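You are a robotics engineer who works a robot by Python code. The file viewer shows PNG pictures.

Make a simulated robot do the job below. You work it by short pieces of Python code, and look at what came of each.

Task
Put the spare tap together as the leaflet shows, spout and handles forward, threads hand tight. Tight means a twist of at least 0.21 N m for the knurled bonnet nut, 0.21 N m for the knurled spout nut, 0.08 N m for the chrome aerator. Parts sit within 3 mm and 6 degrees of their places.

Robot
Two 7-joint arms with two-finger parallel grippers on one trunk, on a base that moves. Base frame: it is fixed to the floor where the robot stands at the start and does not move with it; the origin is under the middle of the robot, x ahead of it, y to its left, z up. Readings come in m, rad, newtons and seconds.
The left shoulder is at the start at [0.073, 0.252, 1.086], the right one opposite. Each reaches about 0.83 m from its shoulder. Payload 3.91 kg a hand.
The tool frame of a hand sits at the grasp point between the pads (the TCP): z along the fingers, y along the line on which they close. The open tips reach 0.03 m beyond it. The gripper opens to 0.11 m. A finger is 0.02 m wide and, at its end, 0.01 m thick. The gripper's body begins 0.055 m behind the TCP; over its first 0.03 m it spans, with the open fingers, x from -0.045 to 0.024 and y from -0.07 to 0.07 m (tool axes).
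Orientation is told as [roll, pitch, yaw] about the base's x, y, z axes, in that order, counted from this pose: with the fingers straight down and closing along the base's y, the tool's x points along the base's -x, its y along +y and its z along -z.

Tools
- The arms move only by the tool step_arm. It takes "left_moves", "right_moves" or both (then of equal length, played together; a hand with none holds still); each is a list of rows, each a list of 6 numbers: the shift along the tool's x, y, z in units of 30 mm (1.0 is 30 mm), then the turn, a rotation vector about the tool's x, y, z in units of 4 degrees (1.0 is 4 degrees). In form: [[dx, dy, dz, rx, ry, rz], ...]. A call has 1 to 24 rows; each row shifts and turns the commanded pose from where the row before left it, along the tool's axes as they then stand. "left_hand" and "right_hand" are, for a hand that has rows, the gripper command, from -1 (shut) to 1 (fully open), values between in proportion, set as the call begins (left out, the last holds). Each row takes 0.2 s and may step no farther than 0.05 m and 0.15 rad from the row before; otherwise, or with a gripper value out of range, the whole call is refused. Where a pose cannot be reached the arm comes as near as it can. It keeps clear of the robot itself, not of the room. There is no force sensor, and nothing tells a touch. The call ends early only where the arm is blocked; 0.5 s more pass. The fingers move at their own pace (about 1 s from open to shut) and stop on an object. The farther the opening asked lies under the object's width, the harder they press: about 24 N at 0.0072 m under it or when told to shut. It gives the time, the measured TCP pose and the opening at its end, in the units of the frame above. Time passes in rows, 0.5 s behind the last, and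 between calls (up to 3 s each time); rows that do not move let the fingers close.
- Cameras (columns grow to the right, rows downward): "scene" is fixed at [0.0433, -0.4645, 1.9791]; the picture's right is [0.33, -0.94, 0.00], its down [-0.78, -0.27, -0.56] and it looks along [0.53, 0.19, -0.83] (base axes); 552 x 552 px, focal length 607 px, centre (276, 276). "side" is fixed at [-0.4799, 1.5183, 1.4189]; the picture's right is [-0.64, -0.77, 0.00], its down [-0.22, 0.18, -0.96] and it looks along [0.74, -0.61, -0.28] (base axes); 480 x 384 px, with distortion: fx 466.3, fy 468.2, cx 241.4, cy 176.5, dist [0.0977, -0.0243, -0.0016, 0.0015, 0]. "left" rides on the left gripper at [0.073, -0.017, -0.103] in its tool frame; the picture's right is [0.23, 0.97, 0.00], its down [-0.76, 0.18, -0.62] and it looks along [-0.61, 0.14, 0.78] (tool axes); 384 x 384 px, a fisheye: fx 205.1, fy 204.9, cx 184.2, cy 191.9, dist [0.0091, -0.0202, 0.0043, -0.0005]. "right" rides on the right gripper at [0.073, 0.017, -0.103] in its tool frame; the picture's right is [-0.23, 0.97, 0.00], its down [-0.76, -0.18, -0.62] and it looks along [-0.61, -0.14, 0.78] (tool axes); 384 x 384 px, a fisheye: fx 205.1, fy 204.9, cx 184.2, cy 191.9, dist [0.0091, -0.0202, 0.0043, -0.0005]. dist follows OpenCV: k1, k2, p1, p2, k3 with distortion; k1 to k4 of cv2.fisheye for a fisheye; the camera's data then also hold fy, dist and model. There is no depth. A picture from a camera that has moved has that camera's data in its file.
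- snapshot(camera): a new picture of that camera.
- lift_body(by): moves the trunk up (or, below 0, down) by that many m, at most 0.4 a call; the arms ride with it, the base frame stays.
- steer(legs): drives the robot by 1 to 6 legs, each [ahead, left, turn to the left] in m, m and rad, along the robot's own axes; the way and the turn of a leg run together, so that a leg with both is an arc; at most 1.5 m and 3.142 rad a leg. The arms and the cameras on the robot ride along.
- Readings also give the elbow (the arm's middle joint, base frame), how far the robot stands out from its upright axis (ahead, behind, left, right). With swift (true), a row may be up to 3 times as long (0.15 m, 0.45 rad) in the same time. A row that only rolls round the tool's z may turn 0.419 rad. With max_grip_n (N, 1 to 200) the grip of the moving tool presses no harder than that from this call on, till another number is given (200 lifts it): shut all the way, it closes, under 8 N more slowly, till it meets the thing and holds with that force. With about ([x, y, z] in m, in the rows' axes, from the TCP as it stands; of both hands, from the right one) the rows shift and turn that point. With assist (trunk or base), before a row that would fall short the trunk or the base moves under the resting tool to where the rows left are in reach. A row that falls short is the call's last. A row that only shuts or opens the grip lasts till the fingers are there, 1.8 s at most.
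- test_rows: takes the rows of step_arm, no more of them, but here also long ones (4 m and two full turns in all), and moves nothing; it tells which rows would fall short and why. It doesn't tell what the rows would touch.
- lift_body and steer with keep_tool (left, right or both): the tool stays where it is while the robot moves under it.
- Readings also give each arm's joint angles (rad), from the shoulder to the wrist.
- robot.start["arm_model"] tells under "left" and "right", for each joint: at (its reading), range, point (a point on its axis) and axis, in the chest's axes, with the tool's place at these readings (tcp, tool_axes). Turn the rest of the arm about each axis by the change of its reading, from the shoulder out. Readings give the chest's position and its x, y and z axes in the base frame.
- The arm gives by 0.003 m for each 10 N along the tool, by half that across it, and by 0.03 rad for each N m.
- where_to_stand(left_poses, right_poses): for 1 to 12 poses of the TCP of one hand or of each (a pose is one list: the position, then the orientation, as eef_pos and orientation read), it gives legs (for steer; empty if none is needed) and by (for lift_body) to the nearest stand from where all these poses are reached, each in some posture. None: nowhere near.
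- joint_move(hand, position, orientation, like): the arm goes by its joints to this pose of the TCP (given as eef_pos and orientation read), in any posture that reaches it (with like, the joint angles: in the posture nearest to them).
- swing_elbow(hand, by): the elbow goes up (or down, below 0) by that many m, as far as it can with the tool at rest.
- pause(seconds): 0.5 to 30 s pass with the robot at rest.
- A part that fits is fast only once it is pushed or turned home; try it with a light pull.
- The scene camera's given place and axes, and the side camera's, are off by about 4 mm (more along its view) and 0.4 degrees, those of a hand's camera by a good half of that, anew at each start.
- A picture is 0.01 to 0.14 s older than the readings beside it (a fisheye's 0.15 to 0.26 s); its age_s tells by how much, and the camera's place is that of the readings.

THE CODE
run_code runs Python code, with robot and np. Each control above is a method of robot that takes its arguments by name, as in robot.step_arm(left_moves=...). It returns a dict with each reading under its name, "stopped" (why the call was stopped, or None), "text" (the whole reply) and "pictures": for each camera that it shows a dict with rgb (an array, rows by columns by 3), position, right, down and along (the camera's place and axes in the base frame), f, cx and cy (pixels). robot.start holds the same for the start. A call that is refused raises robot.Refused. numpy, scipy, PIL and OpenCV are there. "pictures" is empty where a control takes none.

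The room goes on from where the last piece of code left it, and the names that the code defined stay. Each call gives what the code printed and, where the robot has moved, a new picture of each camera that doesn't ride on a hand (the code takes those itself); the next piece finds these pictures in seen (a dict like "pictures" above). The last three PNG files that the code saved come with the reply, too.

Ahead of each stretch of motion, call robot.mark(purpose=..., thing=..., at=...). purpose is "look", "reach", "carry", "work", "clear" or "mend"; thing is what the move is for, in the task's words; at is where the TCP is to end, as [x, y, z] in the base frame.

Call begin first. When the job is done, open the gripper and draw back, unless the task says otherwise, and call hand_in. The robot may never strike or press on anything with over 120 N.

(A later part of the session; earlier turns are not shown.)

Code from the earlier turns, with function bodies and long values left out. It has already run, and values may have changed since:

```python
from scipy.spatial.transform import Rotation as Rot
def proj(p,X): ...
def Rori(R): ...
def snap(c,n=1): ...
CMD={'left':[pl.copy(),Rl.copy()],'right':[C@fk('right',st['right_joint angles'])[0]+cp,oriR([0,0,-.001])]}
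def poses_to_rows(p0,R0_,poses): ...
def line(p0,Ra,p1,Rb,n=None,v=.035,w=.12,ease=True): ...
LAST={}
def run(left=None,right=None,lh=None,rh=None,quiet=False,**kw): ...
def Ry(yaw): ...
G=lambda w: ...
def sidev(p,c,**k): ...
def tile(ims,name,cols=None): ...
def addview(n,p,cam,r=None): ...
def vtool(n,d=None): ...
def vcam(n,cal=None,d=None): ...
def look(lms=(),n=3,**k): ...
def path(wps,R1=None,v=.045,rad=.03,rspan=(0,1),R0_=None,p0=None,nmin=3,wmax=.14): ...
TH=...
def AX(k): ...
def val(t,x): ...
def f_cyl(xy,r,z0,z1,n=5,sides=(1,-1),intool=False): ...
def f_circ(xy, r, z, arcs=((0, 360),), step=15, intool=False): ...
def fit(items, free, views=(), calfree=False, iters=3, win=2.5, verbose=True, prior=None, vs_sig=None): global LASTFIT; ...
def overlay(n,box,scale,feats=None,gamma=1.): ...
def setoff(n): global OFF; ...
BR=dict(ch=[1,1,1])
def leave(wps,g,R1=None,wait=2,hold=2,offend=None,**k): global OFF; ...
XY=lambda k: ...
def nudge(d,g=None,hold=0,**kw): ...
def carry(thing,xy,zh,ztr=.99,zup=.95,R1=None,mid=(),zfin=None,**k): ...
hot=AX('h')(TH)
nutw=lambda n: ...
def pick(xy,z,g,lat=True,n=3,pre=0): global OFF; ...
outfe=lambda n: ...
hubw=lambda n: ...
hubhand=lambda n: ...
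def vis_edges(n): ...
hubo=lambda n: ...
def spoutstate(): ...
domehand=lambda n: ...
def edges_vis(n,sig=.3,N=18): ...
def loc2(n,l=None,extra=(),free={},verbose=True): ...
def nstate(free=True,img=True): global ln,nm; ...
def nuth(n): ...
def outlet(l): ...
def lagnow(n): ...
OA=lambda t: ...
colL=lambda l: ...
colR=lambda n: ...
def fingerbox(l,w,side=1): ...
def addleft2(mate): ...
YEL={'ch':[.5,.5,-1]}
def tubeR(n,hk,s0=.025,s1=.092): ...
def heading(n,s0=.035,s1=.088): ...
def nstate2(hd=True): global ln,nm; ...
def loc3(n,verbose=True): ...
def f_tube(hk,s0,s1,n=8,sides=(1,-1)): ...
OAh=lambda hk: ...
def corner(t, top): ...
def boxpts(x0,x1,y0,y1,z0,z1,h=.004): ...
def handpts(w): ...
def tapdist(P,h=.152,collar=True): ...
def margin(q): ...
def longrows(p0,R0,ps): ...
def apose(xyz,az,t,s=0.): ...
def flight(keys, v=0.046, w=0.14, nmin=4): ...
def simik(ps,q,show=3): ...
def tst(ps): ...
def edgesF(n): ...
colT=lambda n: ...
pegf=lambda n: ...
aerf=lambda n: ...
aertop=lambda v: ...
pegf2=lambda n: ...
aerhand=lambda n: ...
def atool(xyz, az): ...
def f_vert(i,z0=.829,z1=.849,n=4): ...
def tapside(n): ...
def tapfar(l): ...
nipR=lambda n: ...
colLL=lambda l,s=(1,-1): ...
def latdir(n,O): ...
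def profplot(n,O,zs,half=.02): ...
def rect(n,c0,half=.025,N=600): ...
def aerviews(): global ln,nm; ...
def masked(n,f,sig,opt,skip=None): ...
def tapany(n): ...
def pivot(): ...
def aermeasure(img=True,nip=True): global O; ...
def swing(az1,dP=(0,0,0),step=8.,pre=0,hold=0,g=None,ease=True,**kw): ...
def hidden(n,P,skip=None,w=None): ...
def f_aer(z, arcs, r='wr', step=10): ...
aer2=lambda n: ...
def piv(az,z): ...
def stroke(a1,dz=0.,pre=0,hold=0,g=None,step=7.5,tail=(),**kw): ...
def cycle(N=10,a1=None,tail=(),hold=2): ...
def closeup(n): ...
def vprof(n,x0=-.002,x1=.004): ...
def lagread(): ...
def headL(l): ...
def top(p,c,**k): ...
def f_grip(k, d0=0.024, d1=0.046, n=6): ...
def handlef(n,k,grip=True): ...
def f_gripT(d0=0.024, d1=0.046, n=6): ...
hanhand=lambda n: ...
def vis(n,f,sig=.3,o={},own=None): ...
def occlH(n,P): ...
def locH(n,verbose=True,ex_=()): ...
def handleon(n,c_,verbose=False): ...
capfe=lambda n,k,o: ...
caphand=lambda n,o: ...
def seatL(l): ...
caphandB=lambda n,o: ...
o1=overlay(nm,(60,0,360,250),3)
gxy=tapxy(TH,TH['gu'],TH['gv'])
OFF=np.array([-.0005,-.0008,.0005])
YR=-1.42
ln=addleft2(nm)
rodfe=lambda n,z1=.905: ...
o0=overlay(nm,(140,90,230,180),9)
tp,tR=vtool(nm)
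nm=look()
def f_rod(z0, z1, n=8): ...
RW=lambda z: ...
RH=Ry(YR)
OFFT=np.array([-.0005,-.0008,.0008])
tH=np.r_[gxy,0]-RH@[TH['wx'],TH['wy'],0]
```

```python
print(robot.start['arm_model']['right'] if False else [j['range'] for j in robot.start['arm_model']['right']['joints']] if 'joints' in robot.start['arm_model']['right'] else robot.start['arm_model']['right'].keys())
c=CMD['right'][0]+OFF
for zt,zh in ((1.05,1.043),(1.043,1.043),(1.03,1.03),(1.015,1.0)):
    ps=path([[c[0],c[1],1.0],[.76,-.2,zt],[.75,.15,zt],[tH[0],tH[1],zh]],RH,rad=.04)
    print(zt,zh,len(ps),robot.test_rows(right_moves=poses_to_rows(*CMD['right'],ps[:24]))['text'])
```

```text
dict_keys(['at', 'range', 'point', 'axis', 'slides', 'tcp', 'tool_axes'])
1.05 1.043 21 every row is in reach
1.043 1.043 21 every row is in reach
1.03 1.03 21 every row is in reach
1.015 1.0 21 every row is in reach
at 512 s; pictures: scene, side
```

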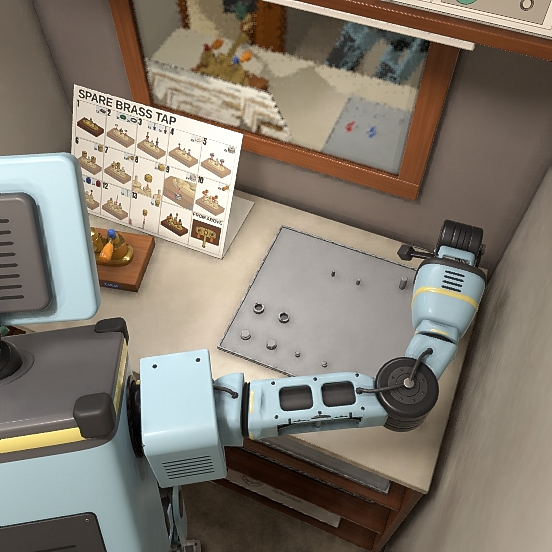

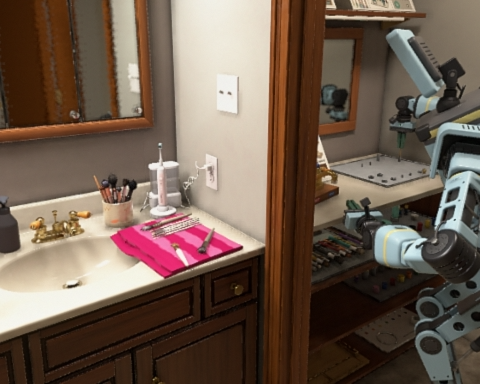

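```python
robot.mark(purpose='carry',thing='lift rod',at=[float(tH[0]),float(tH[1]),.971])
p0=CMD['right'][0].copy();OFF=OFFT.copy()
pre=[(p0+[0,0,h],RH) for h in (.005,.012,.021,.032)]
ps=pre+path([[*(p0+OFF)[:2],1.02],[.76,-.2,1.043],[.742,.13,1.043],[tH[0],tH[1],1.043]],RH,rad=.05,p0=pre[-1][0],v=.049)
print(len(ps));t=robot.test_rows(right_moves=poses_to_rows(*CMD['right'],ps[:24]))['text'];print(t)
assert 'every row is in reach' in t and len(ps)<=24
r=run(right=(ps+ps[-1:]*3)[:24])
if len(ps)>22: r=run(right=ps[-1:])
nm=look();ln=addleft2(nm);locH(nm);seatL(ln)
o1=overlay(nm,(60,30,300,230),4)
tile([o1,sidev(vcam(ln),[*gxy,.97],half=.05,N=800,grid=.01,gamma=.8)],'a.png')
```

```text
23
every row is in reach
right t 517.0 pos [0.7125, 0.1952, 1.0425] err mm [ 0.8 -1.4  0.3] rot mrad [-2.  5. -0.] w 0.0042 q [ 2.34  0.19 -1.52  1.08  1.74 -1.77  2.83] elb [0.6371, -0.0931, 1.1672]
right t 517.3 pos [0.7122, 0.1952, 1.0426] err mm [ 0.5 -1.4  0.4] rot mrad [-2.  5. -0.] w 0.0042 q [ 2.34  0.19 -1.52  1.08  1.74 -1.77  2.83] elb [0.6341, -0.0952, 1.1692]
 R154:6/0.14 R154:18/0.08 R154:18/0.15 R154:2/0.10
{}
R154 [-0.3 -0.2  1.5 -0.2  0.1  2.4]
R154 tool [0.7125 0.1955 1.0436] [-0.0052 -0.0006 -1.417 ] part bottom [0.712  0.1948 0.9441] true-cmd [ 0.9 -1.1  1.4]
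at 517 s; pictures: scene, side, a.png
```

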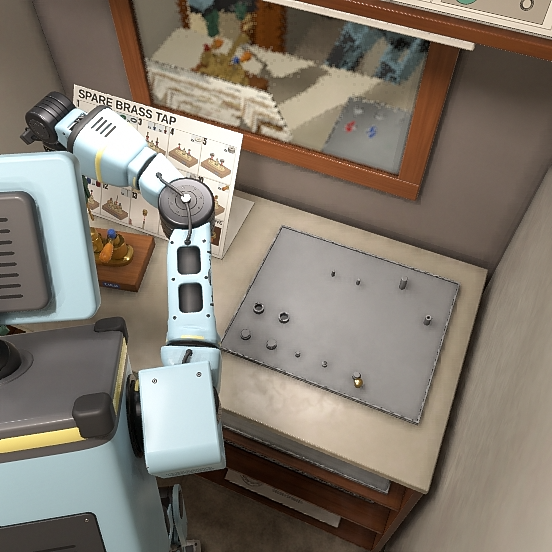

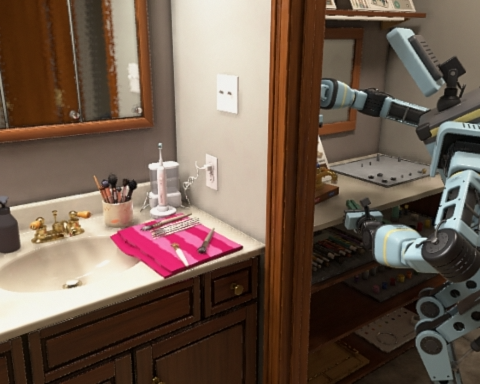

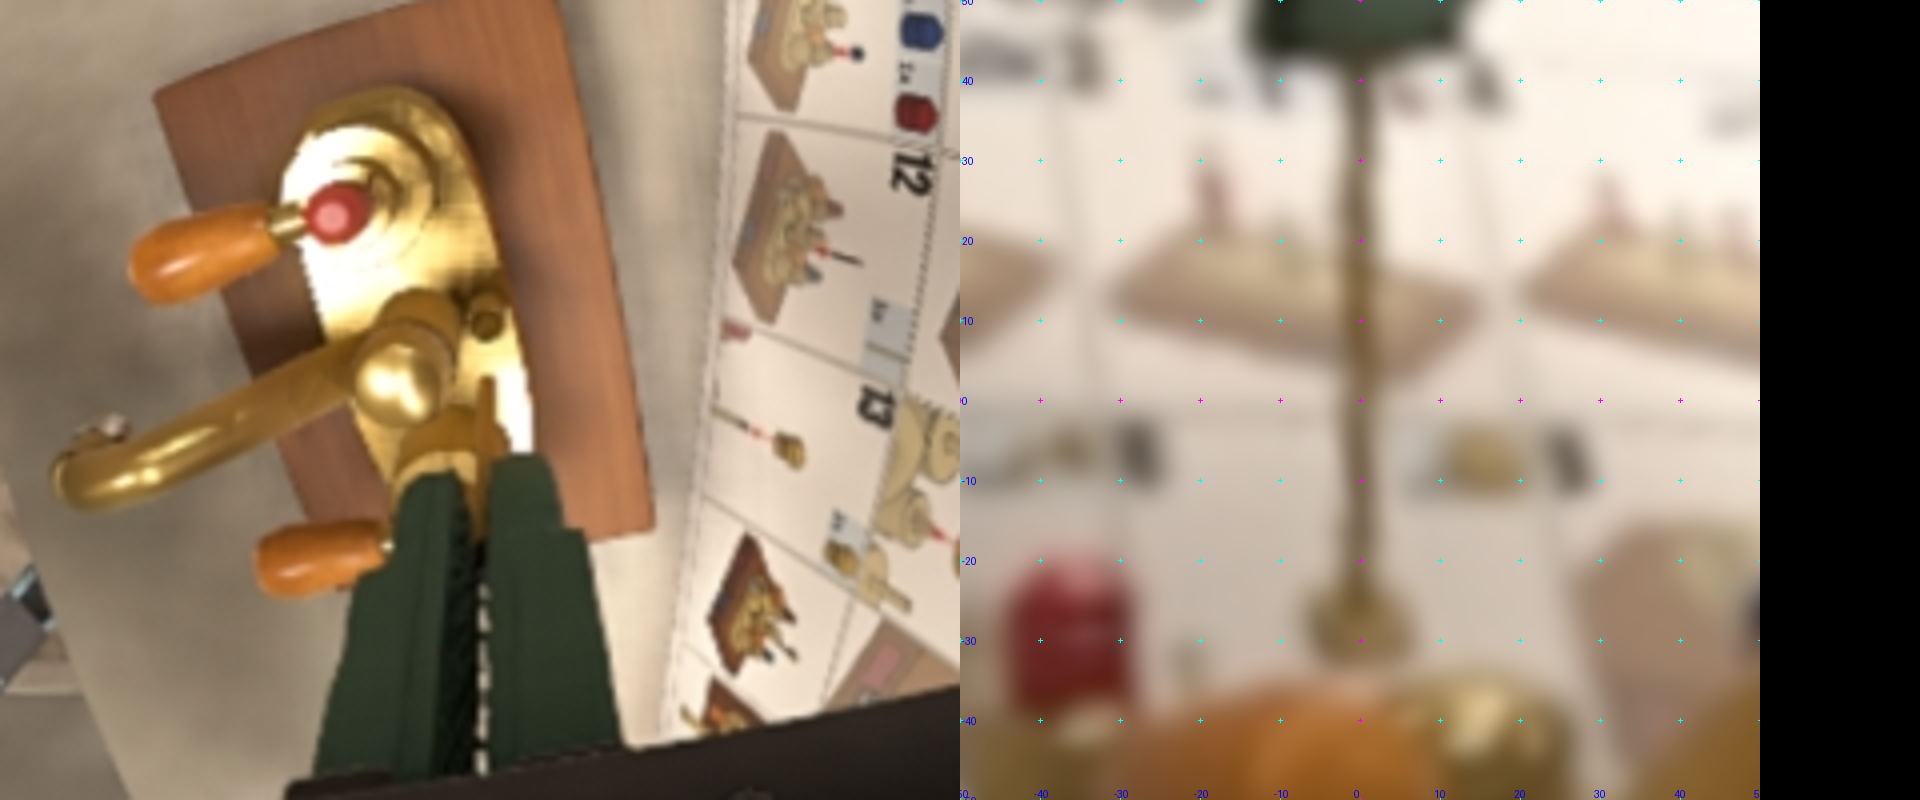

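```python
def f_rodW(n0,z0,z1,n=8):
    # the rod held in view n0, seen from another camera
    def f(t,cam,tool): return f_rod(z0,z1,n)(t,cam,vtool(n0))
    return f
endf=lambda n:(n,f_circ(RW('wb'),'wr','wb',[(-40,40)],step=20,intool=True),.3,BR)
for w in (2.5,2): fit([(nm,f_rod(.083,.097,5),.3,BR),endf(nm),(ln,f_rodW(nm,.036,.048,4),.3,BR),(ln,f_rodW(nm,.072,.092,6),.3,BR)],dict(wy=.0002,wty=.01,wtx=.01,wb=.002),[],win=w,verbose=w<2.5)
def foot(n):
    tp,tR=vtool(n);return tp+tR@np.r_[RW('wb')(TH),TH['wb']]
print('foot',foot(nm),'guide',gxy)
o1=overlay(nm,(150,90,210,150),14);o2=overlay(nm,(150,90,210,150),14,feats=[f_circ(AX('g'),'gi','gz',step=30),f_circ(AX('g'),'gr','gz',step=30)],gamma=.7)
tile([o1,o2],'a.png')
print(handleon(nm,hot,True));TH['ahh']=.0197;print('spout',heading(nm))
```

```text
R154:10/0.08 R154:5/0.03 L154:8/0.11 L154:12/0.10
{'wy': '-0.1±0.2', 'wty': '-3.9±2.9', 'wtx': '4.7±2.7', 'wb': '98.1±0.7'}
foot [0.7116 0.1951 0.9455] guide [0.7111 0.1953]
 R154:12/0.17
{'Th': '156.7±3.2'}
0.1567
spout 0.1679
at 517 s; pictures: a.png
```

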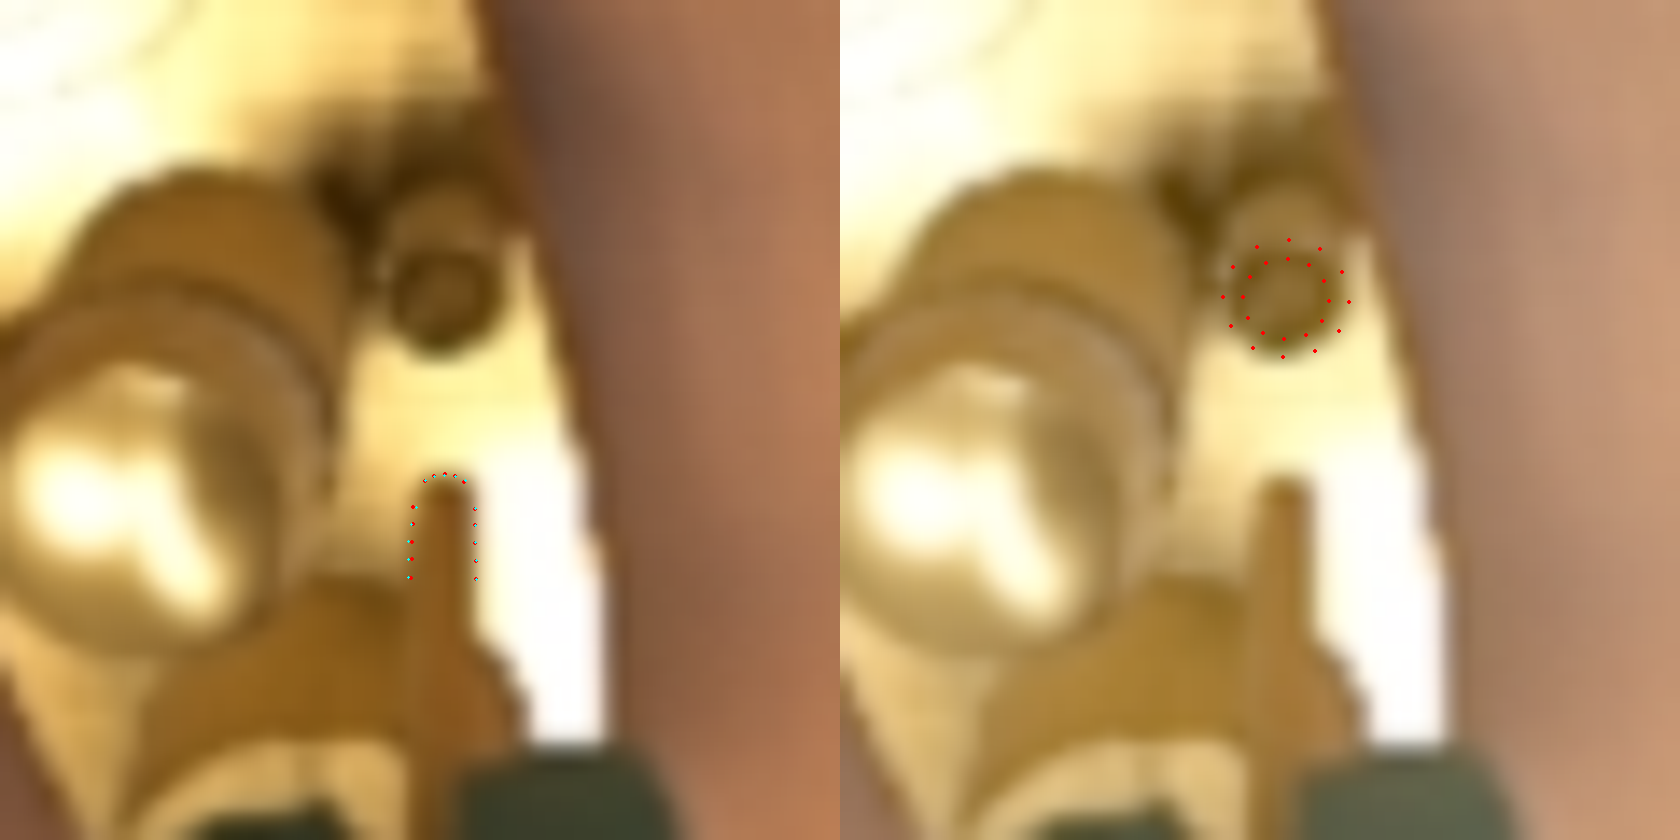

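```python
TH['wb']=.0988
tp,tR=vtool(nm);u_=tR@np.array([TH['wtx'],TH['wty'],1.]);u_/=np.linalg.norm(u_);print('rod dir',u_)
dR=Rot.from_rotvec(np.cross(u_,[0,0,-1.])*.7).as_matrix();RH=dR@CMD['right'][1]
setoff(nm);fl_=np.r_[RW('wb')(TH),TH['wb']]
tg=np.r_[gxy,TH['gz']]-dR@tR@fl_;print(tg)
ps=line(*CMD['right'],tg+[0,0,.0035]-OFF,RH,n=5);r=run(right=ps+ps[-1:]*3)
nm=look();ln=addleft2(nm);locH(nm);seatL(ln);print('foot',foot(nm),'guide',gxy)
o1=overlay(nm,(150,90,210,150),14,feats=[],gamma=.7);o2=overlay(nm,(150,90,210,150),14,feats=[f_circ(AX('g'),'gr','gz',step=30),endf(nm)[1],f_rod(.083,.097,3)],gamma=.7)
tile([o1,o2],'a.png');sidev(vcam(ln),[*gxy,.93],half=.05,N=700,grid=.01,gamma=.8).save('b.png')
```

```text
rod dir [-0.0096  0.0026 -1.    ]
[0.7114 0.1958 0.9901]
right t 519.0 pos [0.7121, 0.1954, 0.9924] err mm [ 1.6 -1.5  0.2] rot mrad [1. 4. 1.] w 0.0042 q [ 2.3   0.23 -1.59  1.17  1.74 -1.66  2.86] elb [0.6422, -0.1044, 1.1488]
 R155:6/0.10 R155:18/0.13 R155:18/0.19 R155:2/0.11
{}
R155 [-1.   0.6  1.5 -0.2  0.1  2. ]
R155 tool [0.7109 0.1953 0.9935] [ 0.0034  0.0006 -1.4175] part bottom [0.7112 0.1949 0.8947] true-cmd [ 0.4 -1.6  1.2]
foot [0.7109 0.1952 0.8947] guide [0.7111 0.1953]
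at 519 s; pictures: scene, side, a.png, b.png
```

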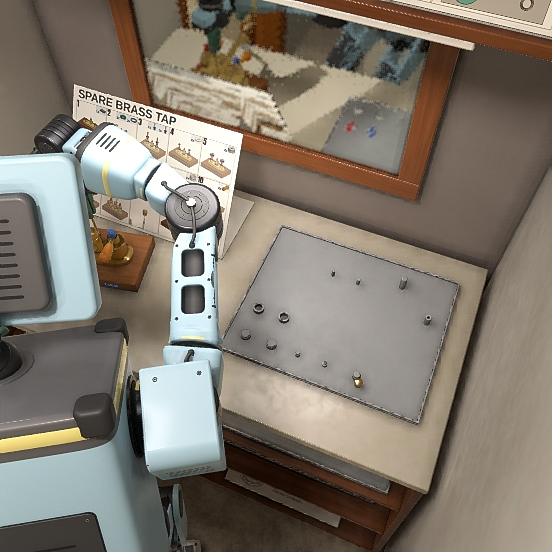

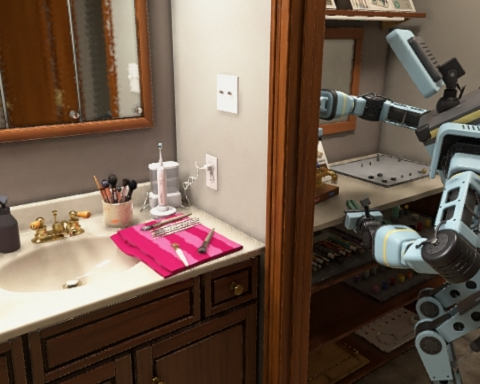

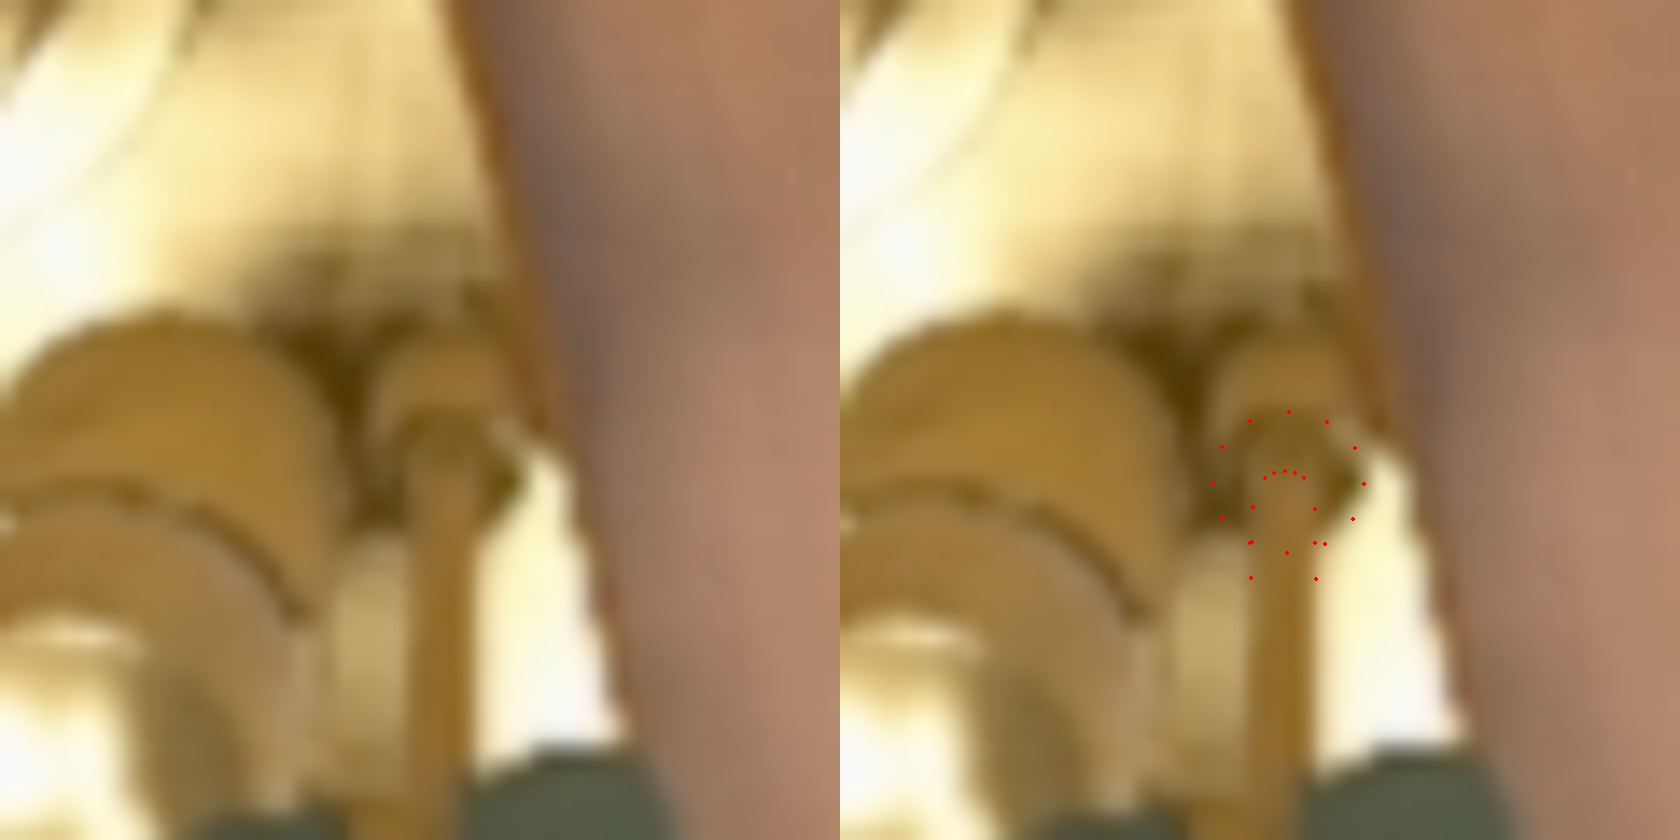

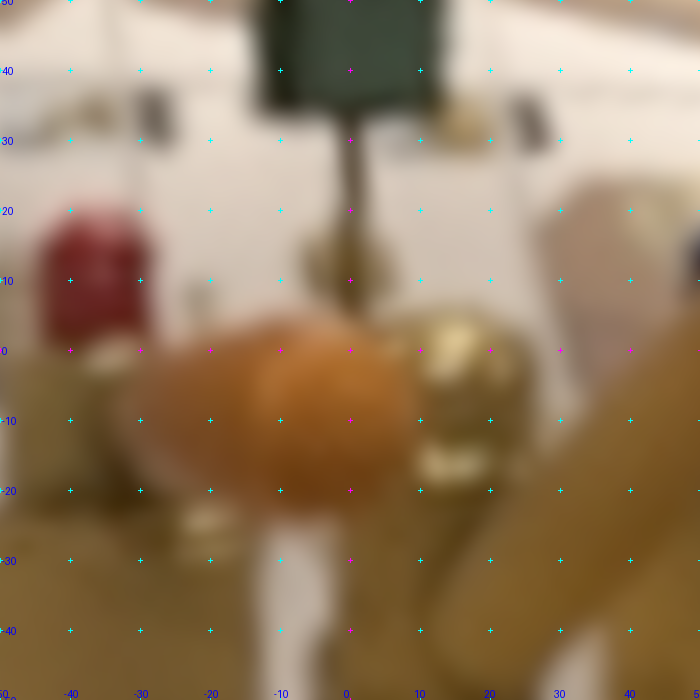

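```python
zc=CMD['right'][0].copy()+[.0001,.0001,0];e0=LAST['right_eef_pos'][2]-CMD['right'][0][2]
ps=[(zc-[0,0,h],RH) for h in (.002,.004,.006,.009)];r=run(right=ps)
e1=r['right_eef_pos'][2]-CMD['right'][0][2];print('give',round((e1-e0)*1000,1))
if e1-e0<.0012:
    ps=[(zc-[0,0,h],RH) for h in (.013,.018,.022,.024)];r=run(right=ps+ps[-1:]*2)
nb=nm;nm=look();ln=addleft2(nm);locH(nm);seatL(ln);print('foot',foot(nm),'guide',gxy)
tile([overlay(n,(150,100,220,190),10,feats=[],gamma=.7) for n in (nb,nm)]+[sidev(vcam(ln),[*gxy,.93],half=.035,N=700,grid=.01,gamma=.8)],'a.png')
```

```text
right t 520.2 pos [0.7116, 0.1949, 0.9842] err mm [ 1.  -2.1  1. ] rot mrad [1. 4. 1.] w 0.0042 q [ 2.29  0.23 -1.6   1.18  1.72 -1.65  2.87] elb [0.6406, -0.104, 1.1425]
give 0.8
right t 521.5 pos [0.7103, 0.1953, 0.9701] err mm [-0.3 -1.7  1.9] rot mrad [1. 4. 1.] w 0.0042 q [ 2.26  0.23 -1.6   1.19  1.71 -1.63  2.88] elb [0.6456, -0.1063, 1.138]
 R156:6/0.28 R156:18/0.13 R156:18/0.19 R156:3/0.13
{}
R156 [-0.7 -0.1  1.1 -0.2  0.2  3.1]
R156 tool [0.7103 0.1957 0.9708] [ 0.0038  0.0003 -1.417 ] part bottom [0.7106 0.1953 0.872 ] true-cmd [-0.3 -1.3  2.6]
foot [0.7103 0.1956 0.872 ] guide [0.7111 0.1953]
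at 522 s; pictures: scene, side
```

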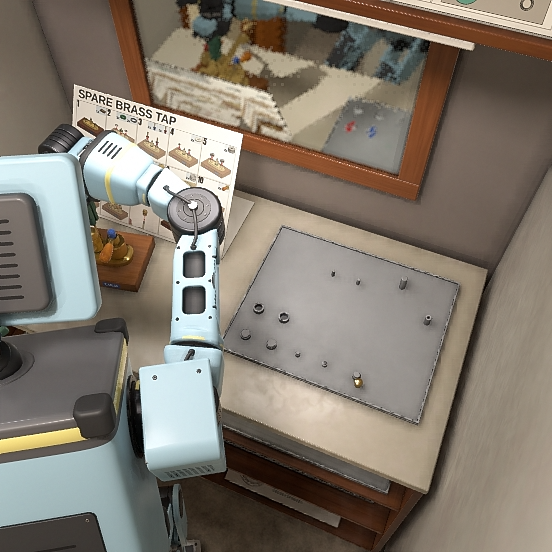

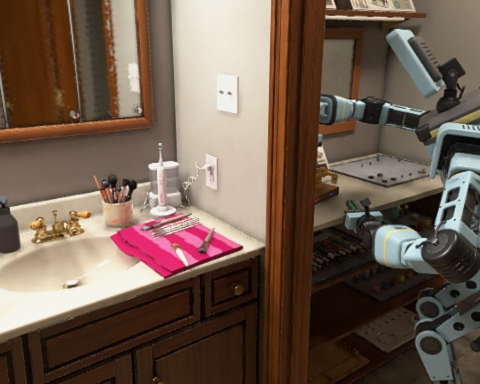

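```python
robot.mark(purpose='work',thing='lift rod',at=[float(gxy[0]),float(gxy[1]),.97])
nb2=nm
r=nudge([0,0,-.003],hold=3)
nm=look();ln=addleft2(nm);locH(nm);seatL(ln);print('foot',foot(nm),'guide',gxy)
tile([overlay(n,(150,100,220,190),8,feats=[],gamma=.7) for n in (nb2,nm)]+[sidev(vcam(ln),[*gxy,.93],half=.035,N=560,grid=.01,gamma=.8)],'a.png')
```

```text
right t 522.4 pos [0.7102, 0.195, 0.97] err mm [-0.4 -2.   4.8] rot mrad [ 6.  1. -1.] w 0.0042 q [ 2.26  0.24 -1.6   1.19  1.7  -1.63  2.88] elb [0.6452, -0.1042, 1.1398]
 R157:6/0.32 R157:18/0.15 R157:18/0.20 R157:3/0.05
{}
R157 [-0.3 -0.3  1.   0.   0.4  3.6]
R157 tool [0.7101 0.1953 0.9708] [ 0.006   0.0036 -1.4172] part bottom [0.7106 0.1953 0.872 ] true-cmd [-0.5 -1.6  5.6]
foot [0.7102 0.1956 0.872 ] guide [0.7111 0.1953]
at 522 s; pictures: scene, side, a.png
```

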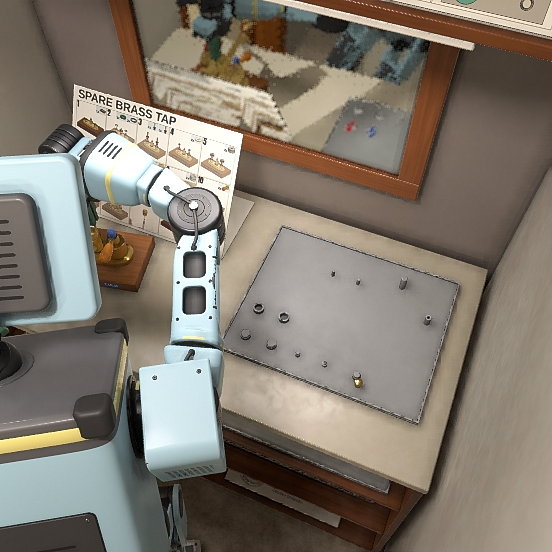

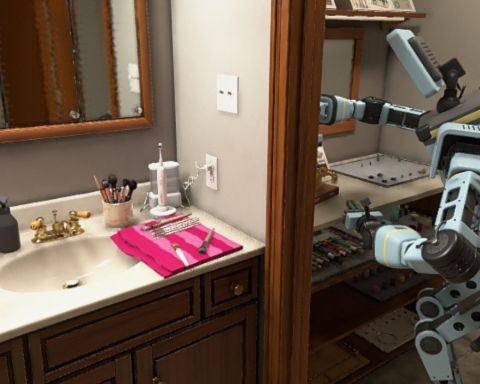

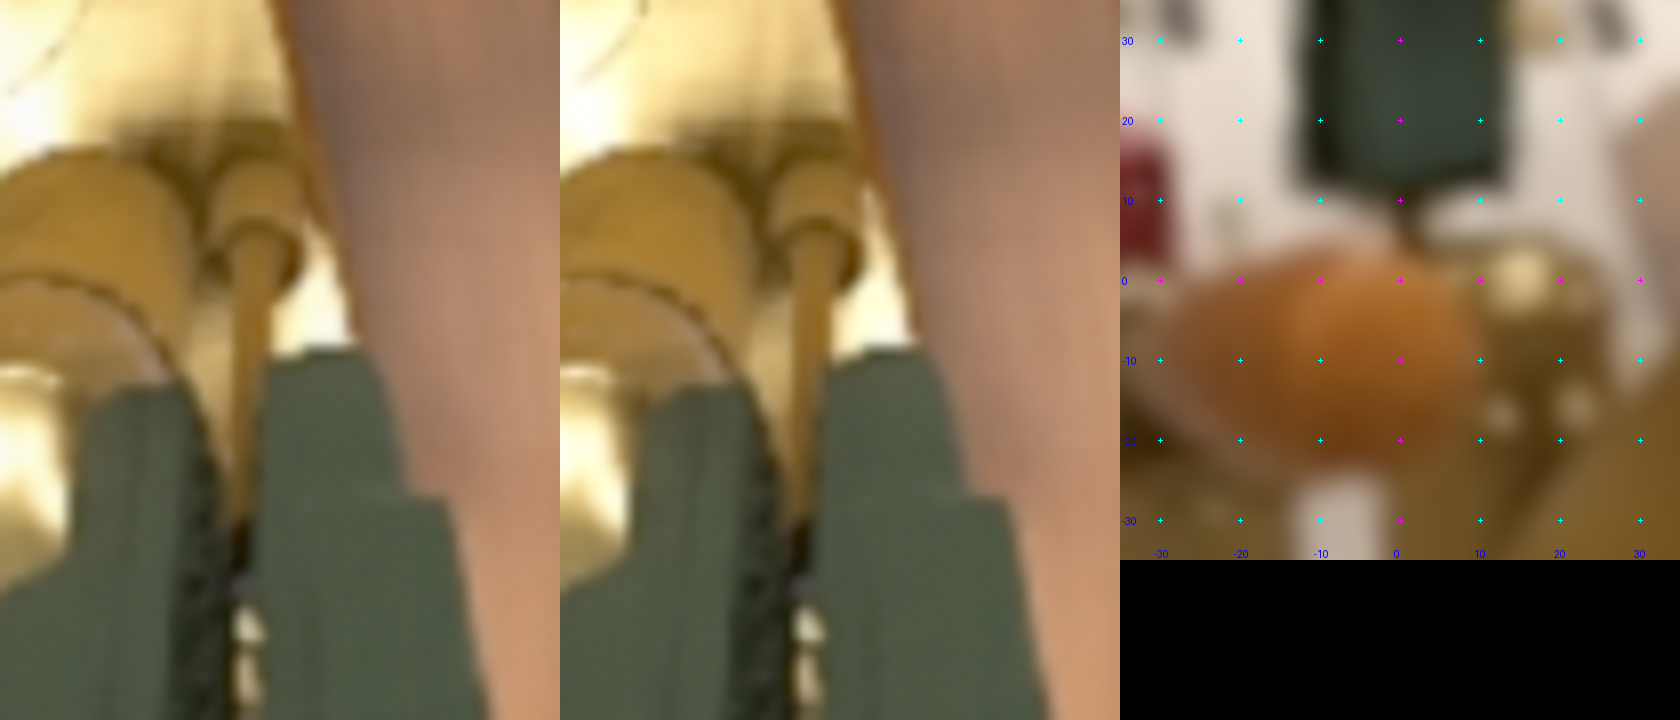

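```python
r=nudge([.0005,0,.004],hold=1)
p0=CMD['right'][0].copy()
robot.mark(purpose='clear',thing='lift rod',at=[float(gxy[0]),float(gxy[1]),1.005])
ps=[tuple(CMD['right'])]*2+[(p0+[0,0,h],RH) for h in (.006,.018,.030,.035)];r=run(right=ps+ps[-1:]*2,rh=G(.016))
nm=look();ln=addleft2(nm);locH(nm);seatL(ln);nRod=nm;lRod=ln
tile([overlay(nm,(150,90,220,180),9,feats=[f_cyl(AX('g'),'qr2',.895,.961,n=6)],gamma=.7),sidev(vcam(ln),[*gxy,.945],half=.035,N=810,grid=.01,gamma=.8).crop((90,0,720,810))],'a.png')
```

```text
right t 522.9 pos [0.7108, 0.1954, 0.9703] err mm [-0.3 -1.6  1.1] rot mrad [ 2.  6. -1.] w 0.0042 q [ 2.26  0.23 -1.6   1.18  1.71 -1.64  2.87] elb [0.6444, -0.1045, 1.137]
right t 525.1 pos [0.7133, 0.1951, 1.0052] err mm [ 2.2 -1.9  1. ] rot mrad [ 2.  6. -1.] w 0.0166 q [ 2.31  0.22 -1.57  1.15  1.73 -1.69  2.86] elb [0.6424, -0.1034, 1.1509]
 R158:6/0.04 R158:18/0.12 R158:18/0.17
{}
R158 [-0.5 -0.2  1.1  0.   0.1  2.9]
R158 tool [0.7118 0.1953 1.0055] [ 0.0017  0.0008 -1.4172] part bottom [0.7119 0.1949 0.9067] true-cmd [ 0.7 -1.7  1.3]
at 525 s; pictures: scene, side, a.png
```

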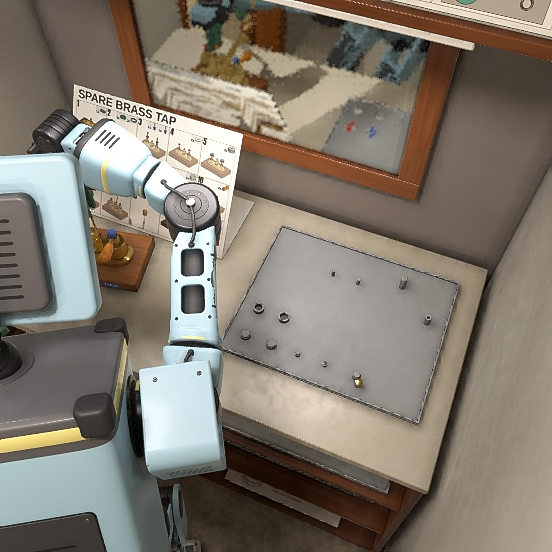

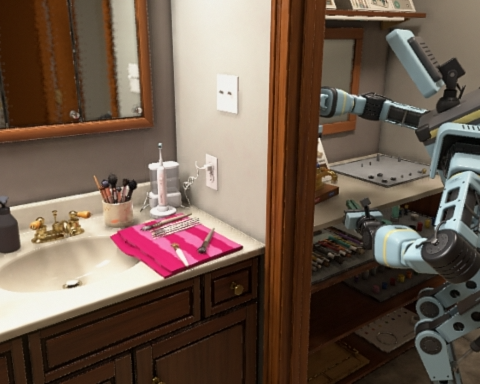

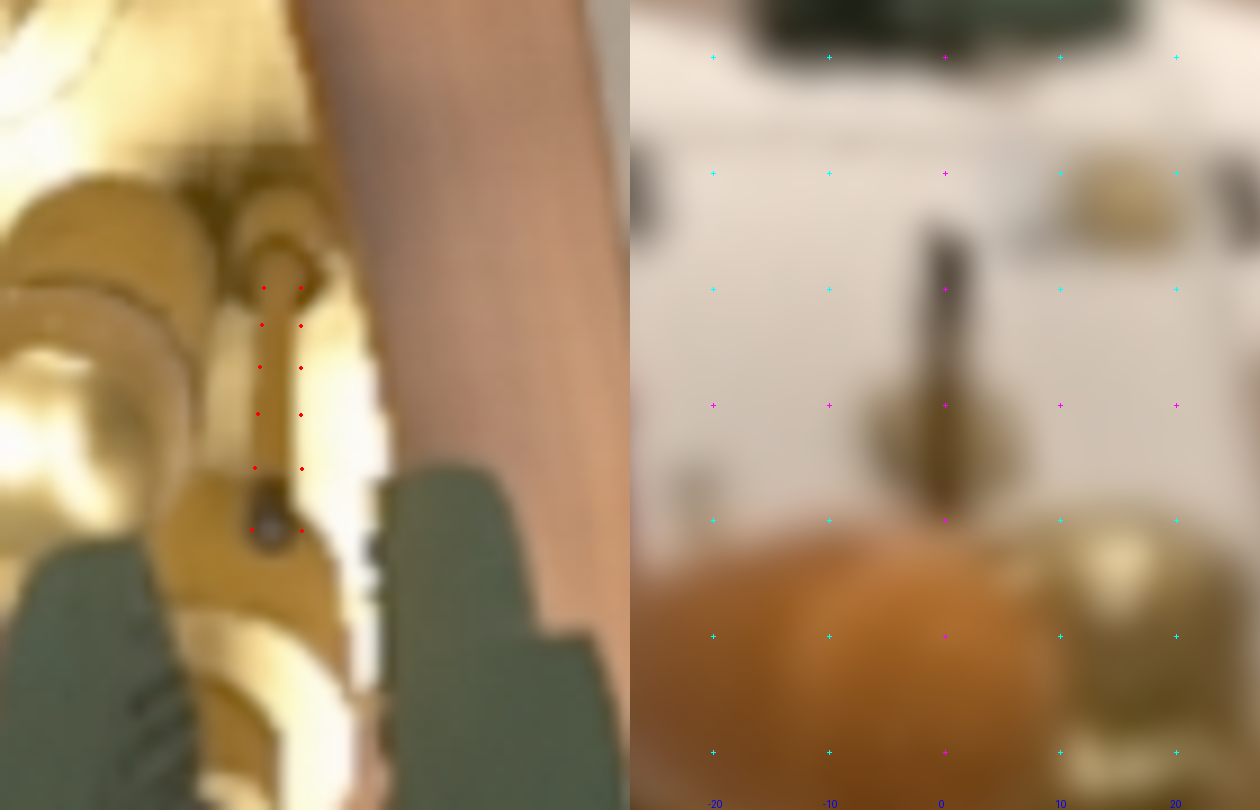

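```python
TH.update(Gx=gxy[0],Gy=gxy[1],Gz=.961,qr3=.0022)
tipR=lambda n:[(n,f_cyl(XY('G'),'qr3',.957,.960,n=3),.3,BR),(n,f_circ(XY('G'),'qr3','Gz',[(110,250)],step=28),.3,BR)]
for w in (2.5,2): fit(tipR(nm)+[(ln,f_cyl(XY('G'),'qr3',.951,.958,n=4),.3,BR)],dict(Gx=.002,Gy=.002,Gz=.002),[],win=w,verbose=w<2.5)
o0=overlay(nm,(165,130,200,165),14)
def f_ball(k,zk,r,a0=0,a1=360,step=15,intool=False):
    # outline of a ball; angle 0 = the picture's 'up the axis' side
    def f(t,cam,tool):
        c=np.r_[val(t,k),val(t,zk)];up=np.array([0,0,1.])
        if intool: c=tool[0]+tool[1]@c
        v=cam-c;L_=np.linalg.norm(v);v/=L_;e1=up-v*(v@up);e1/=np.linalg.norm(e1);e2=np.cross(v,e1);R_=val(t,r);kk=R_/L_;a=np.radians(np.arange(a0,a1+1e-6,step))[:,None]
        return c+R_*(kk*v+np.sqrt(1-kk*kk)*(np.cos(a)*e1+np.sin(a)*e2)),-np.sin(a)*e1+np.cos(a)*e2
    return f
TH.update(Mx=.5805,My=-.4565,Mz=.8385,mr=.009)
for w in (4,2.5): fit([(n,f_ball(XY('M'),'Mz','mr',-100,100),.3,YEL) for n in ('R81','R82','R101','R102')],dict(Mx=.003,My=.003,Mz=.003,mr=.001),[],win=w,verbose=w<3)
tile([o0]+[overlay(n,tuple(int(x) for x in np.r_[proj(vcam(n),np.array([[TH['Mx'],TH['My'],.838]]))[0]-35,proj(vcam(n),np.array([[TH['Mx'],TH['My'],.838]]))[0]+35]),7) for n in ('R82','R101','R102')],'a.png')
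print(np.arctan2(TH['Py']-TH['My'],TH['Px']-TH['Mx']),np.hypot(TH['Py']-TH['My'],TH['Px']-TH['Mx']))
```

```text
R158:5/0.22 R158:6/0.02 L158:8/0.05
{'Gx': '710.8±0.1', 'Gy': '195.3±0.2', 'Gz': '961.4±0.5'}
 R81:5/0.16 R82:6/0.37 R101:6/0.44 R102:6/0.74
{'Mx': '580.4±0.1', 'My': '-458.4±0.2', 'Mz': '840.0±0.2', 'mr': '8.8±0.2'}
0.6592135815534867 0.017393275739053443
at 525 s; pictures: a.png
```

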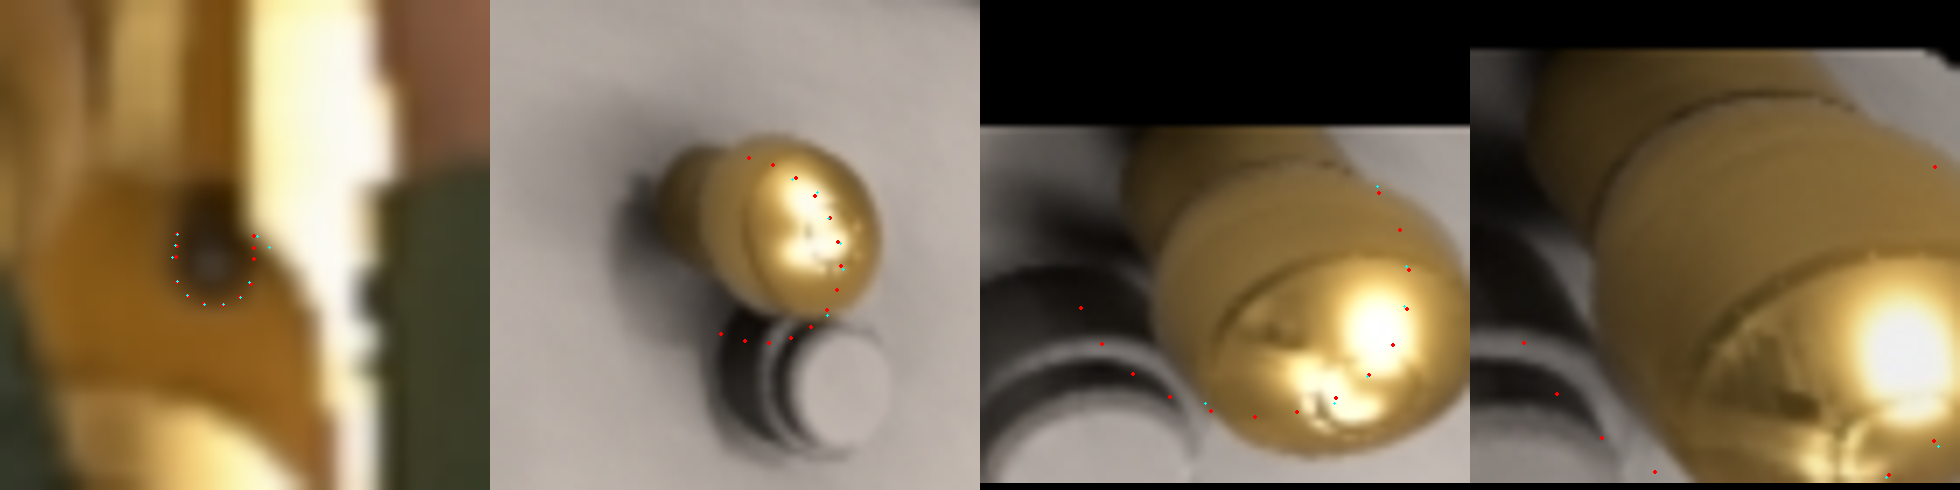

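```python
s=snap('scene',3);addview('s158',s,'scene')
c0_=[.5775,-.4545]
tile([sidev(vcam(n),[*c0_,.84],half=.02,N=480,gamma=.7) for n in ('s158','R82','R101','R102')],'a.png')
for n in ('R82','R101','R102','R103'): print(n,vcam(n)['position'])
```

```text
R82 [ 0.564  -0.5336  0.9615]
R101 [ 0.5828 -0.5129  0.9032]
R102 [ 0.5883 -0.5     0.8791]
R103 [ 0.5874 -0.4994  0.8769]
at 525 s; pictures: a.png
```

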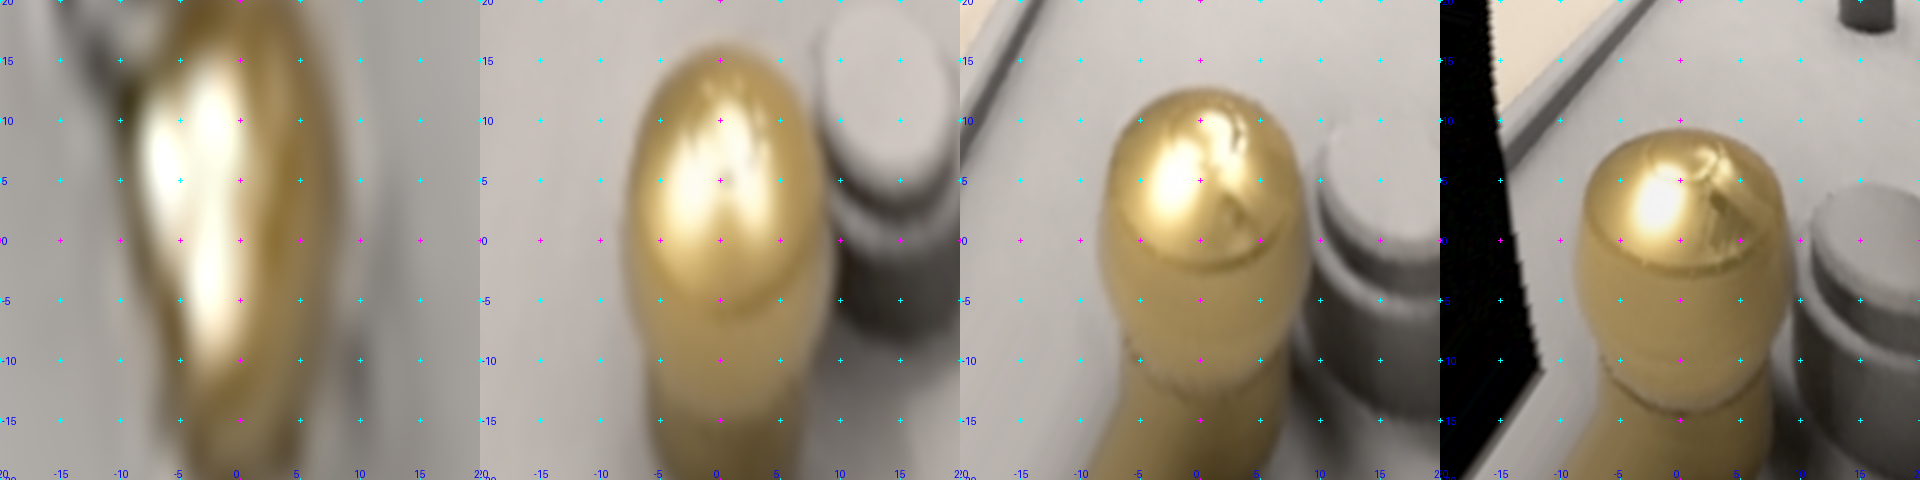

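```python
TH.update(Mx=.578,My=-.4545,Mz=.8402,mr=.009)
robot.mark(purpose='reach',thing='gold knob',at=[.578,-.4545,.86])
setoff(nm);OFFM=np.array([-.0005,-.001,.0006]);YK=.40
r=leave([[.69,-.05,1.0],[.578,-.4545,.955],[.578,-.4545,.891]],G(.028),R1=Ry(YK),wait=0,hold=3,offend=OFFM,rad=.05,rspan=(.05,.9))
nm=look();ln=addleft2(nm);seatL(ln)
knobfe=lambda n:[(n,f_circ(XY('M'),'mr','Mz',[(60,100),(260,300)],step=10),.3,YEL),(n,f_circ(XY('M'),'mb',.8279,[(-50,50)],step=20),.3,YEL),(n,f_circ(XY('M'),'ms','Ms',[(130,230)],step=20),.3,YEL)]
TH.update(mb=.0068,ms=.0083,Ms=.8446)
tile([overlay(nm,(140,100,230,190),9,feats=[i[1] for i in knobfe(nm)]),sidev(vcam(ln),[*gxy,.945],half=.035,N=810,grid=.01,gamma=.8)],'a.png')
```

```text
right t 529.6 pos [0.5793, -0.4552, 0.8927] err mm [ 0.8 -1.7  2.3] rot mrad [1. 4. 3.] w 0.0287 q [ 2.06  2.3  -1.57  2.22  1.57 -1.53  0.  ] elb [0.288, -0.5491, 1.0961]
at 530 s; pictures: scene, side, a.png
```

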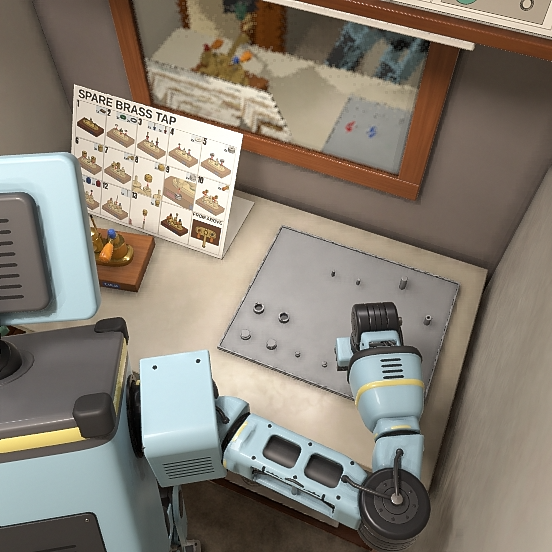

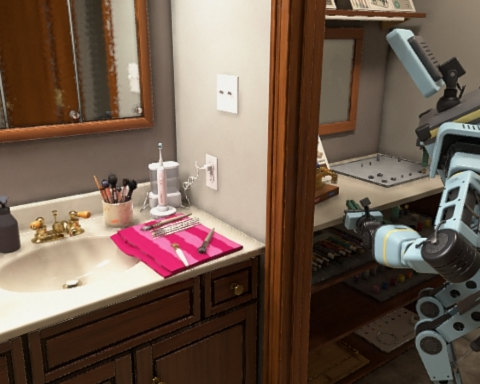

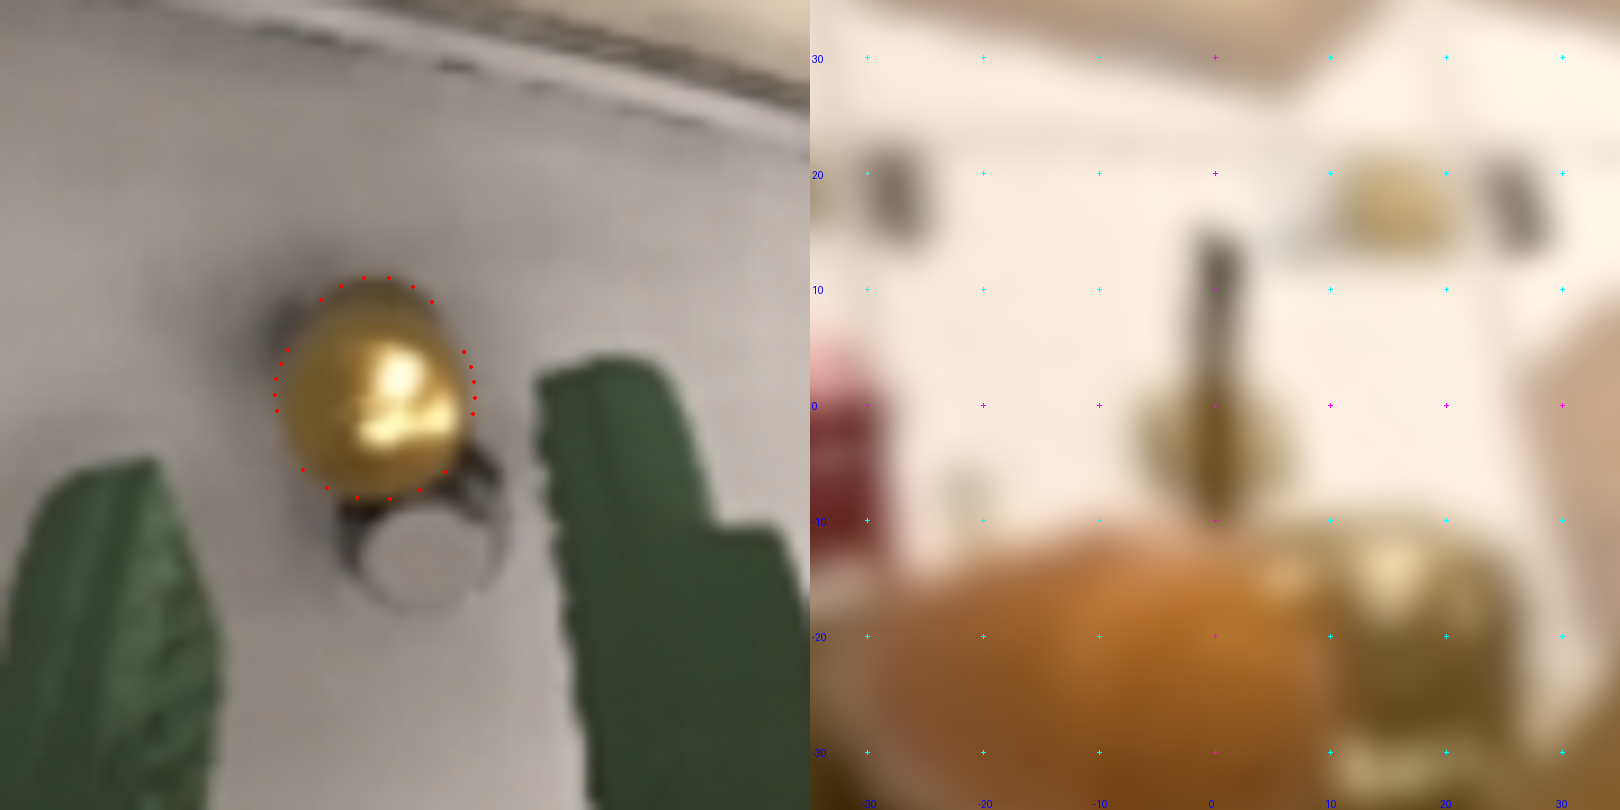

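```python
for w in (3,2): fit(knobfe(nm),dict(Mx=.002,My=.002,mr=.0005),[],win=w,verbose=w<3)
nM=nm
r=pick([TH['Mx'],TH['My']],.8600,None,n=3)
nm=look()
for w in (3,2): fit(knobfe(nm),dict(Mx=.002,My=.002,mb=.0004),[],win=w,verbose=w<3)
tp,tR=vtool(nm);print(tp,Rori(tR),'knob in tool',tR.T@(np.r_[TH['Mx'],TH['My'],.8275]-tp))
overlay(nm,(140,115,230,205),9).save('a.png')
```

```text
R159:10/0.20 R159:6/0.13 R159:6/0.50
{'Mx': '578.3±0.1', 'My': '-454.6±0.1', 'mr': '8.1±0.1'}
right t 530.9 pos [0.5766, -0.4561, 0.8596] err mm [-0.9 -2.3  0.3] rot mrad [1. 4. 3.] w 0.0287 q [ 2.06  2.3  -1.67  2.21  1.52 -1.44  0.  ] elb [0.2874, -0.5496, 1.0902]
 R160:10/0.75 R160:6/0.09 R160:6/0.07
{'Mx': '577.2±0.1', 'My': '-455.3±0.1', 'mb': '6.5±0.1'}
[ 0.5769 -0.4557  0.8595] [0.0028 0.0036 0.4037] knob in tool [-0.0005  0.0001  0.032 ]
at 531 s; pictures: scene, side, a.png
```

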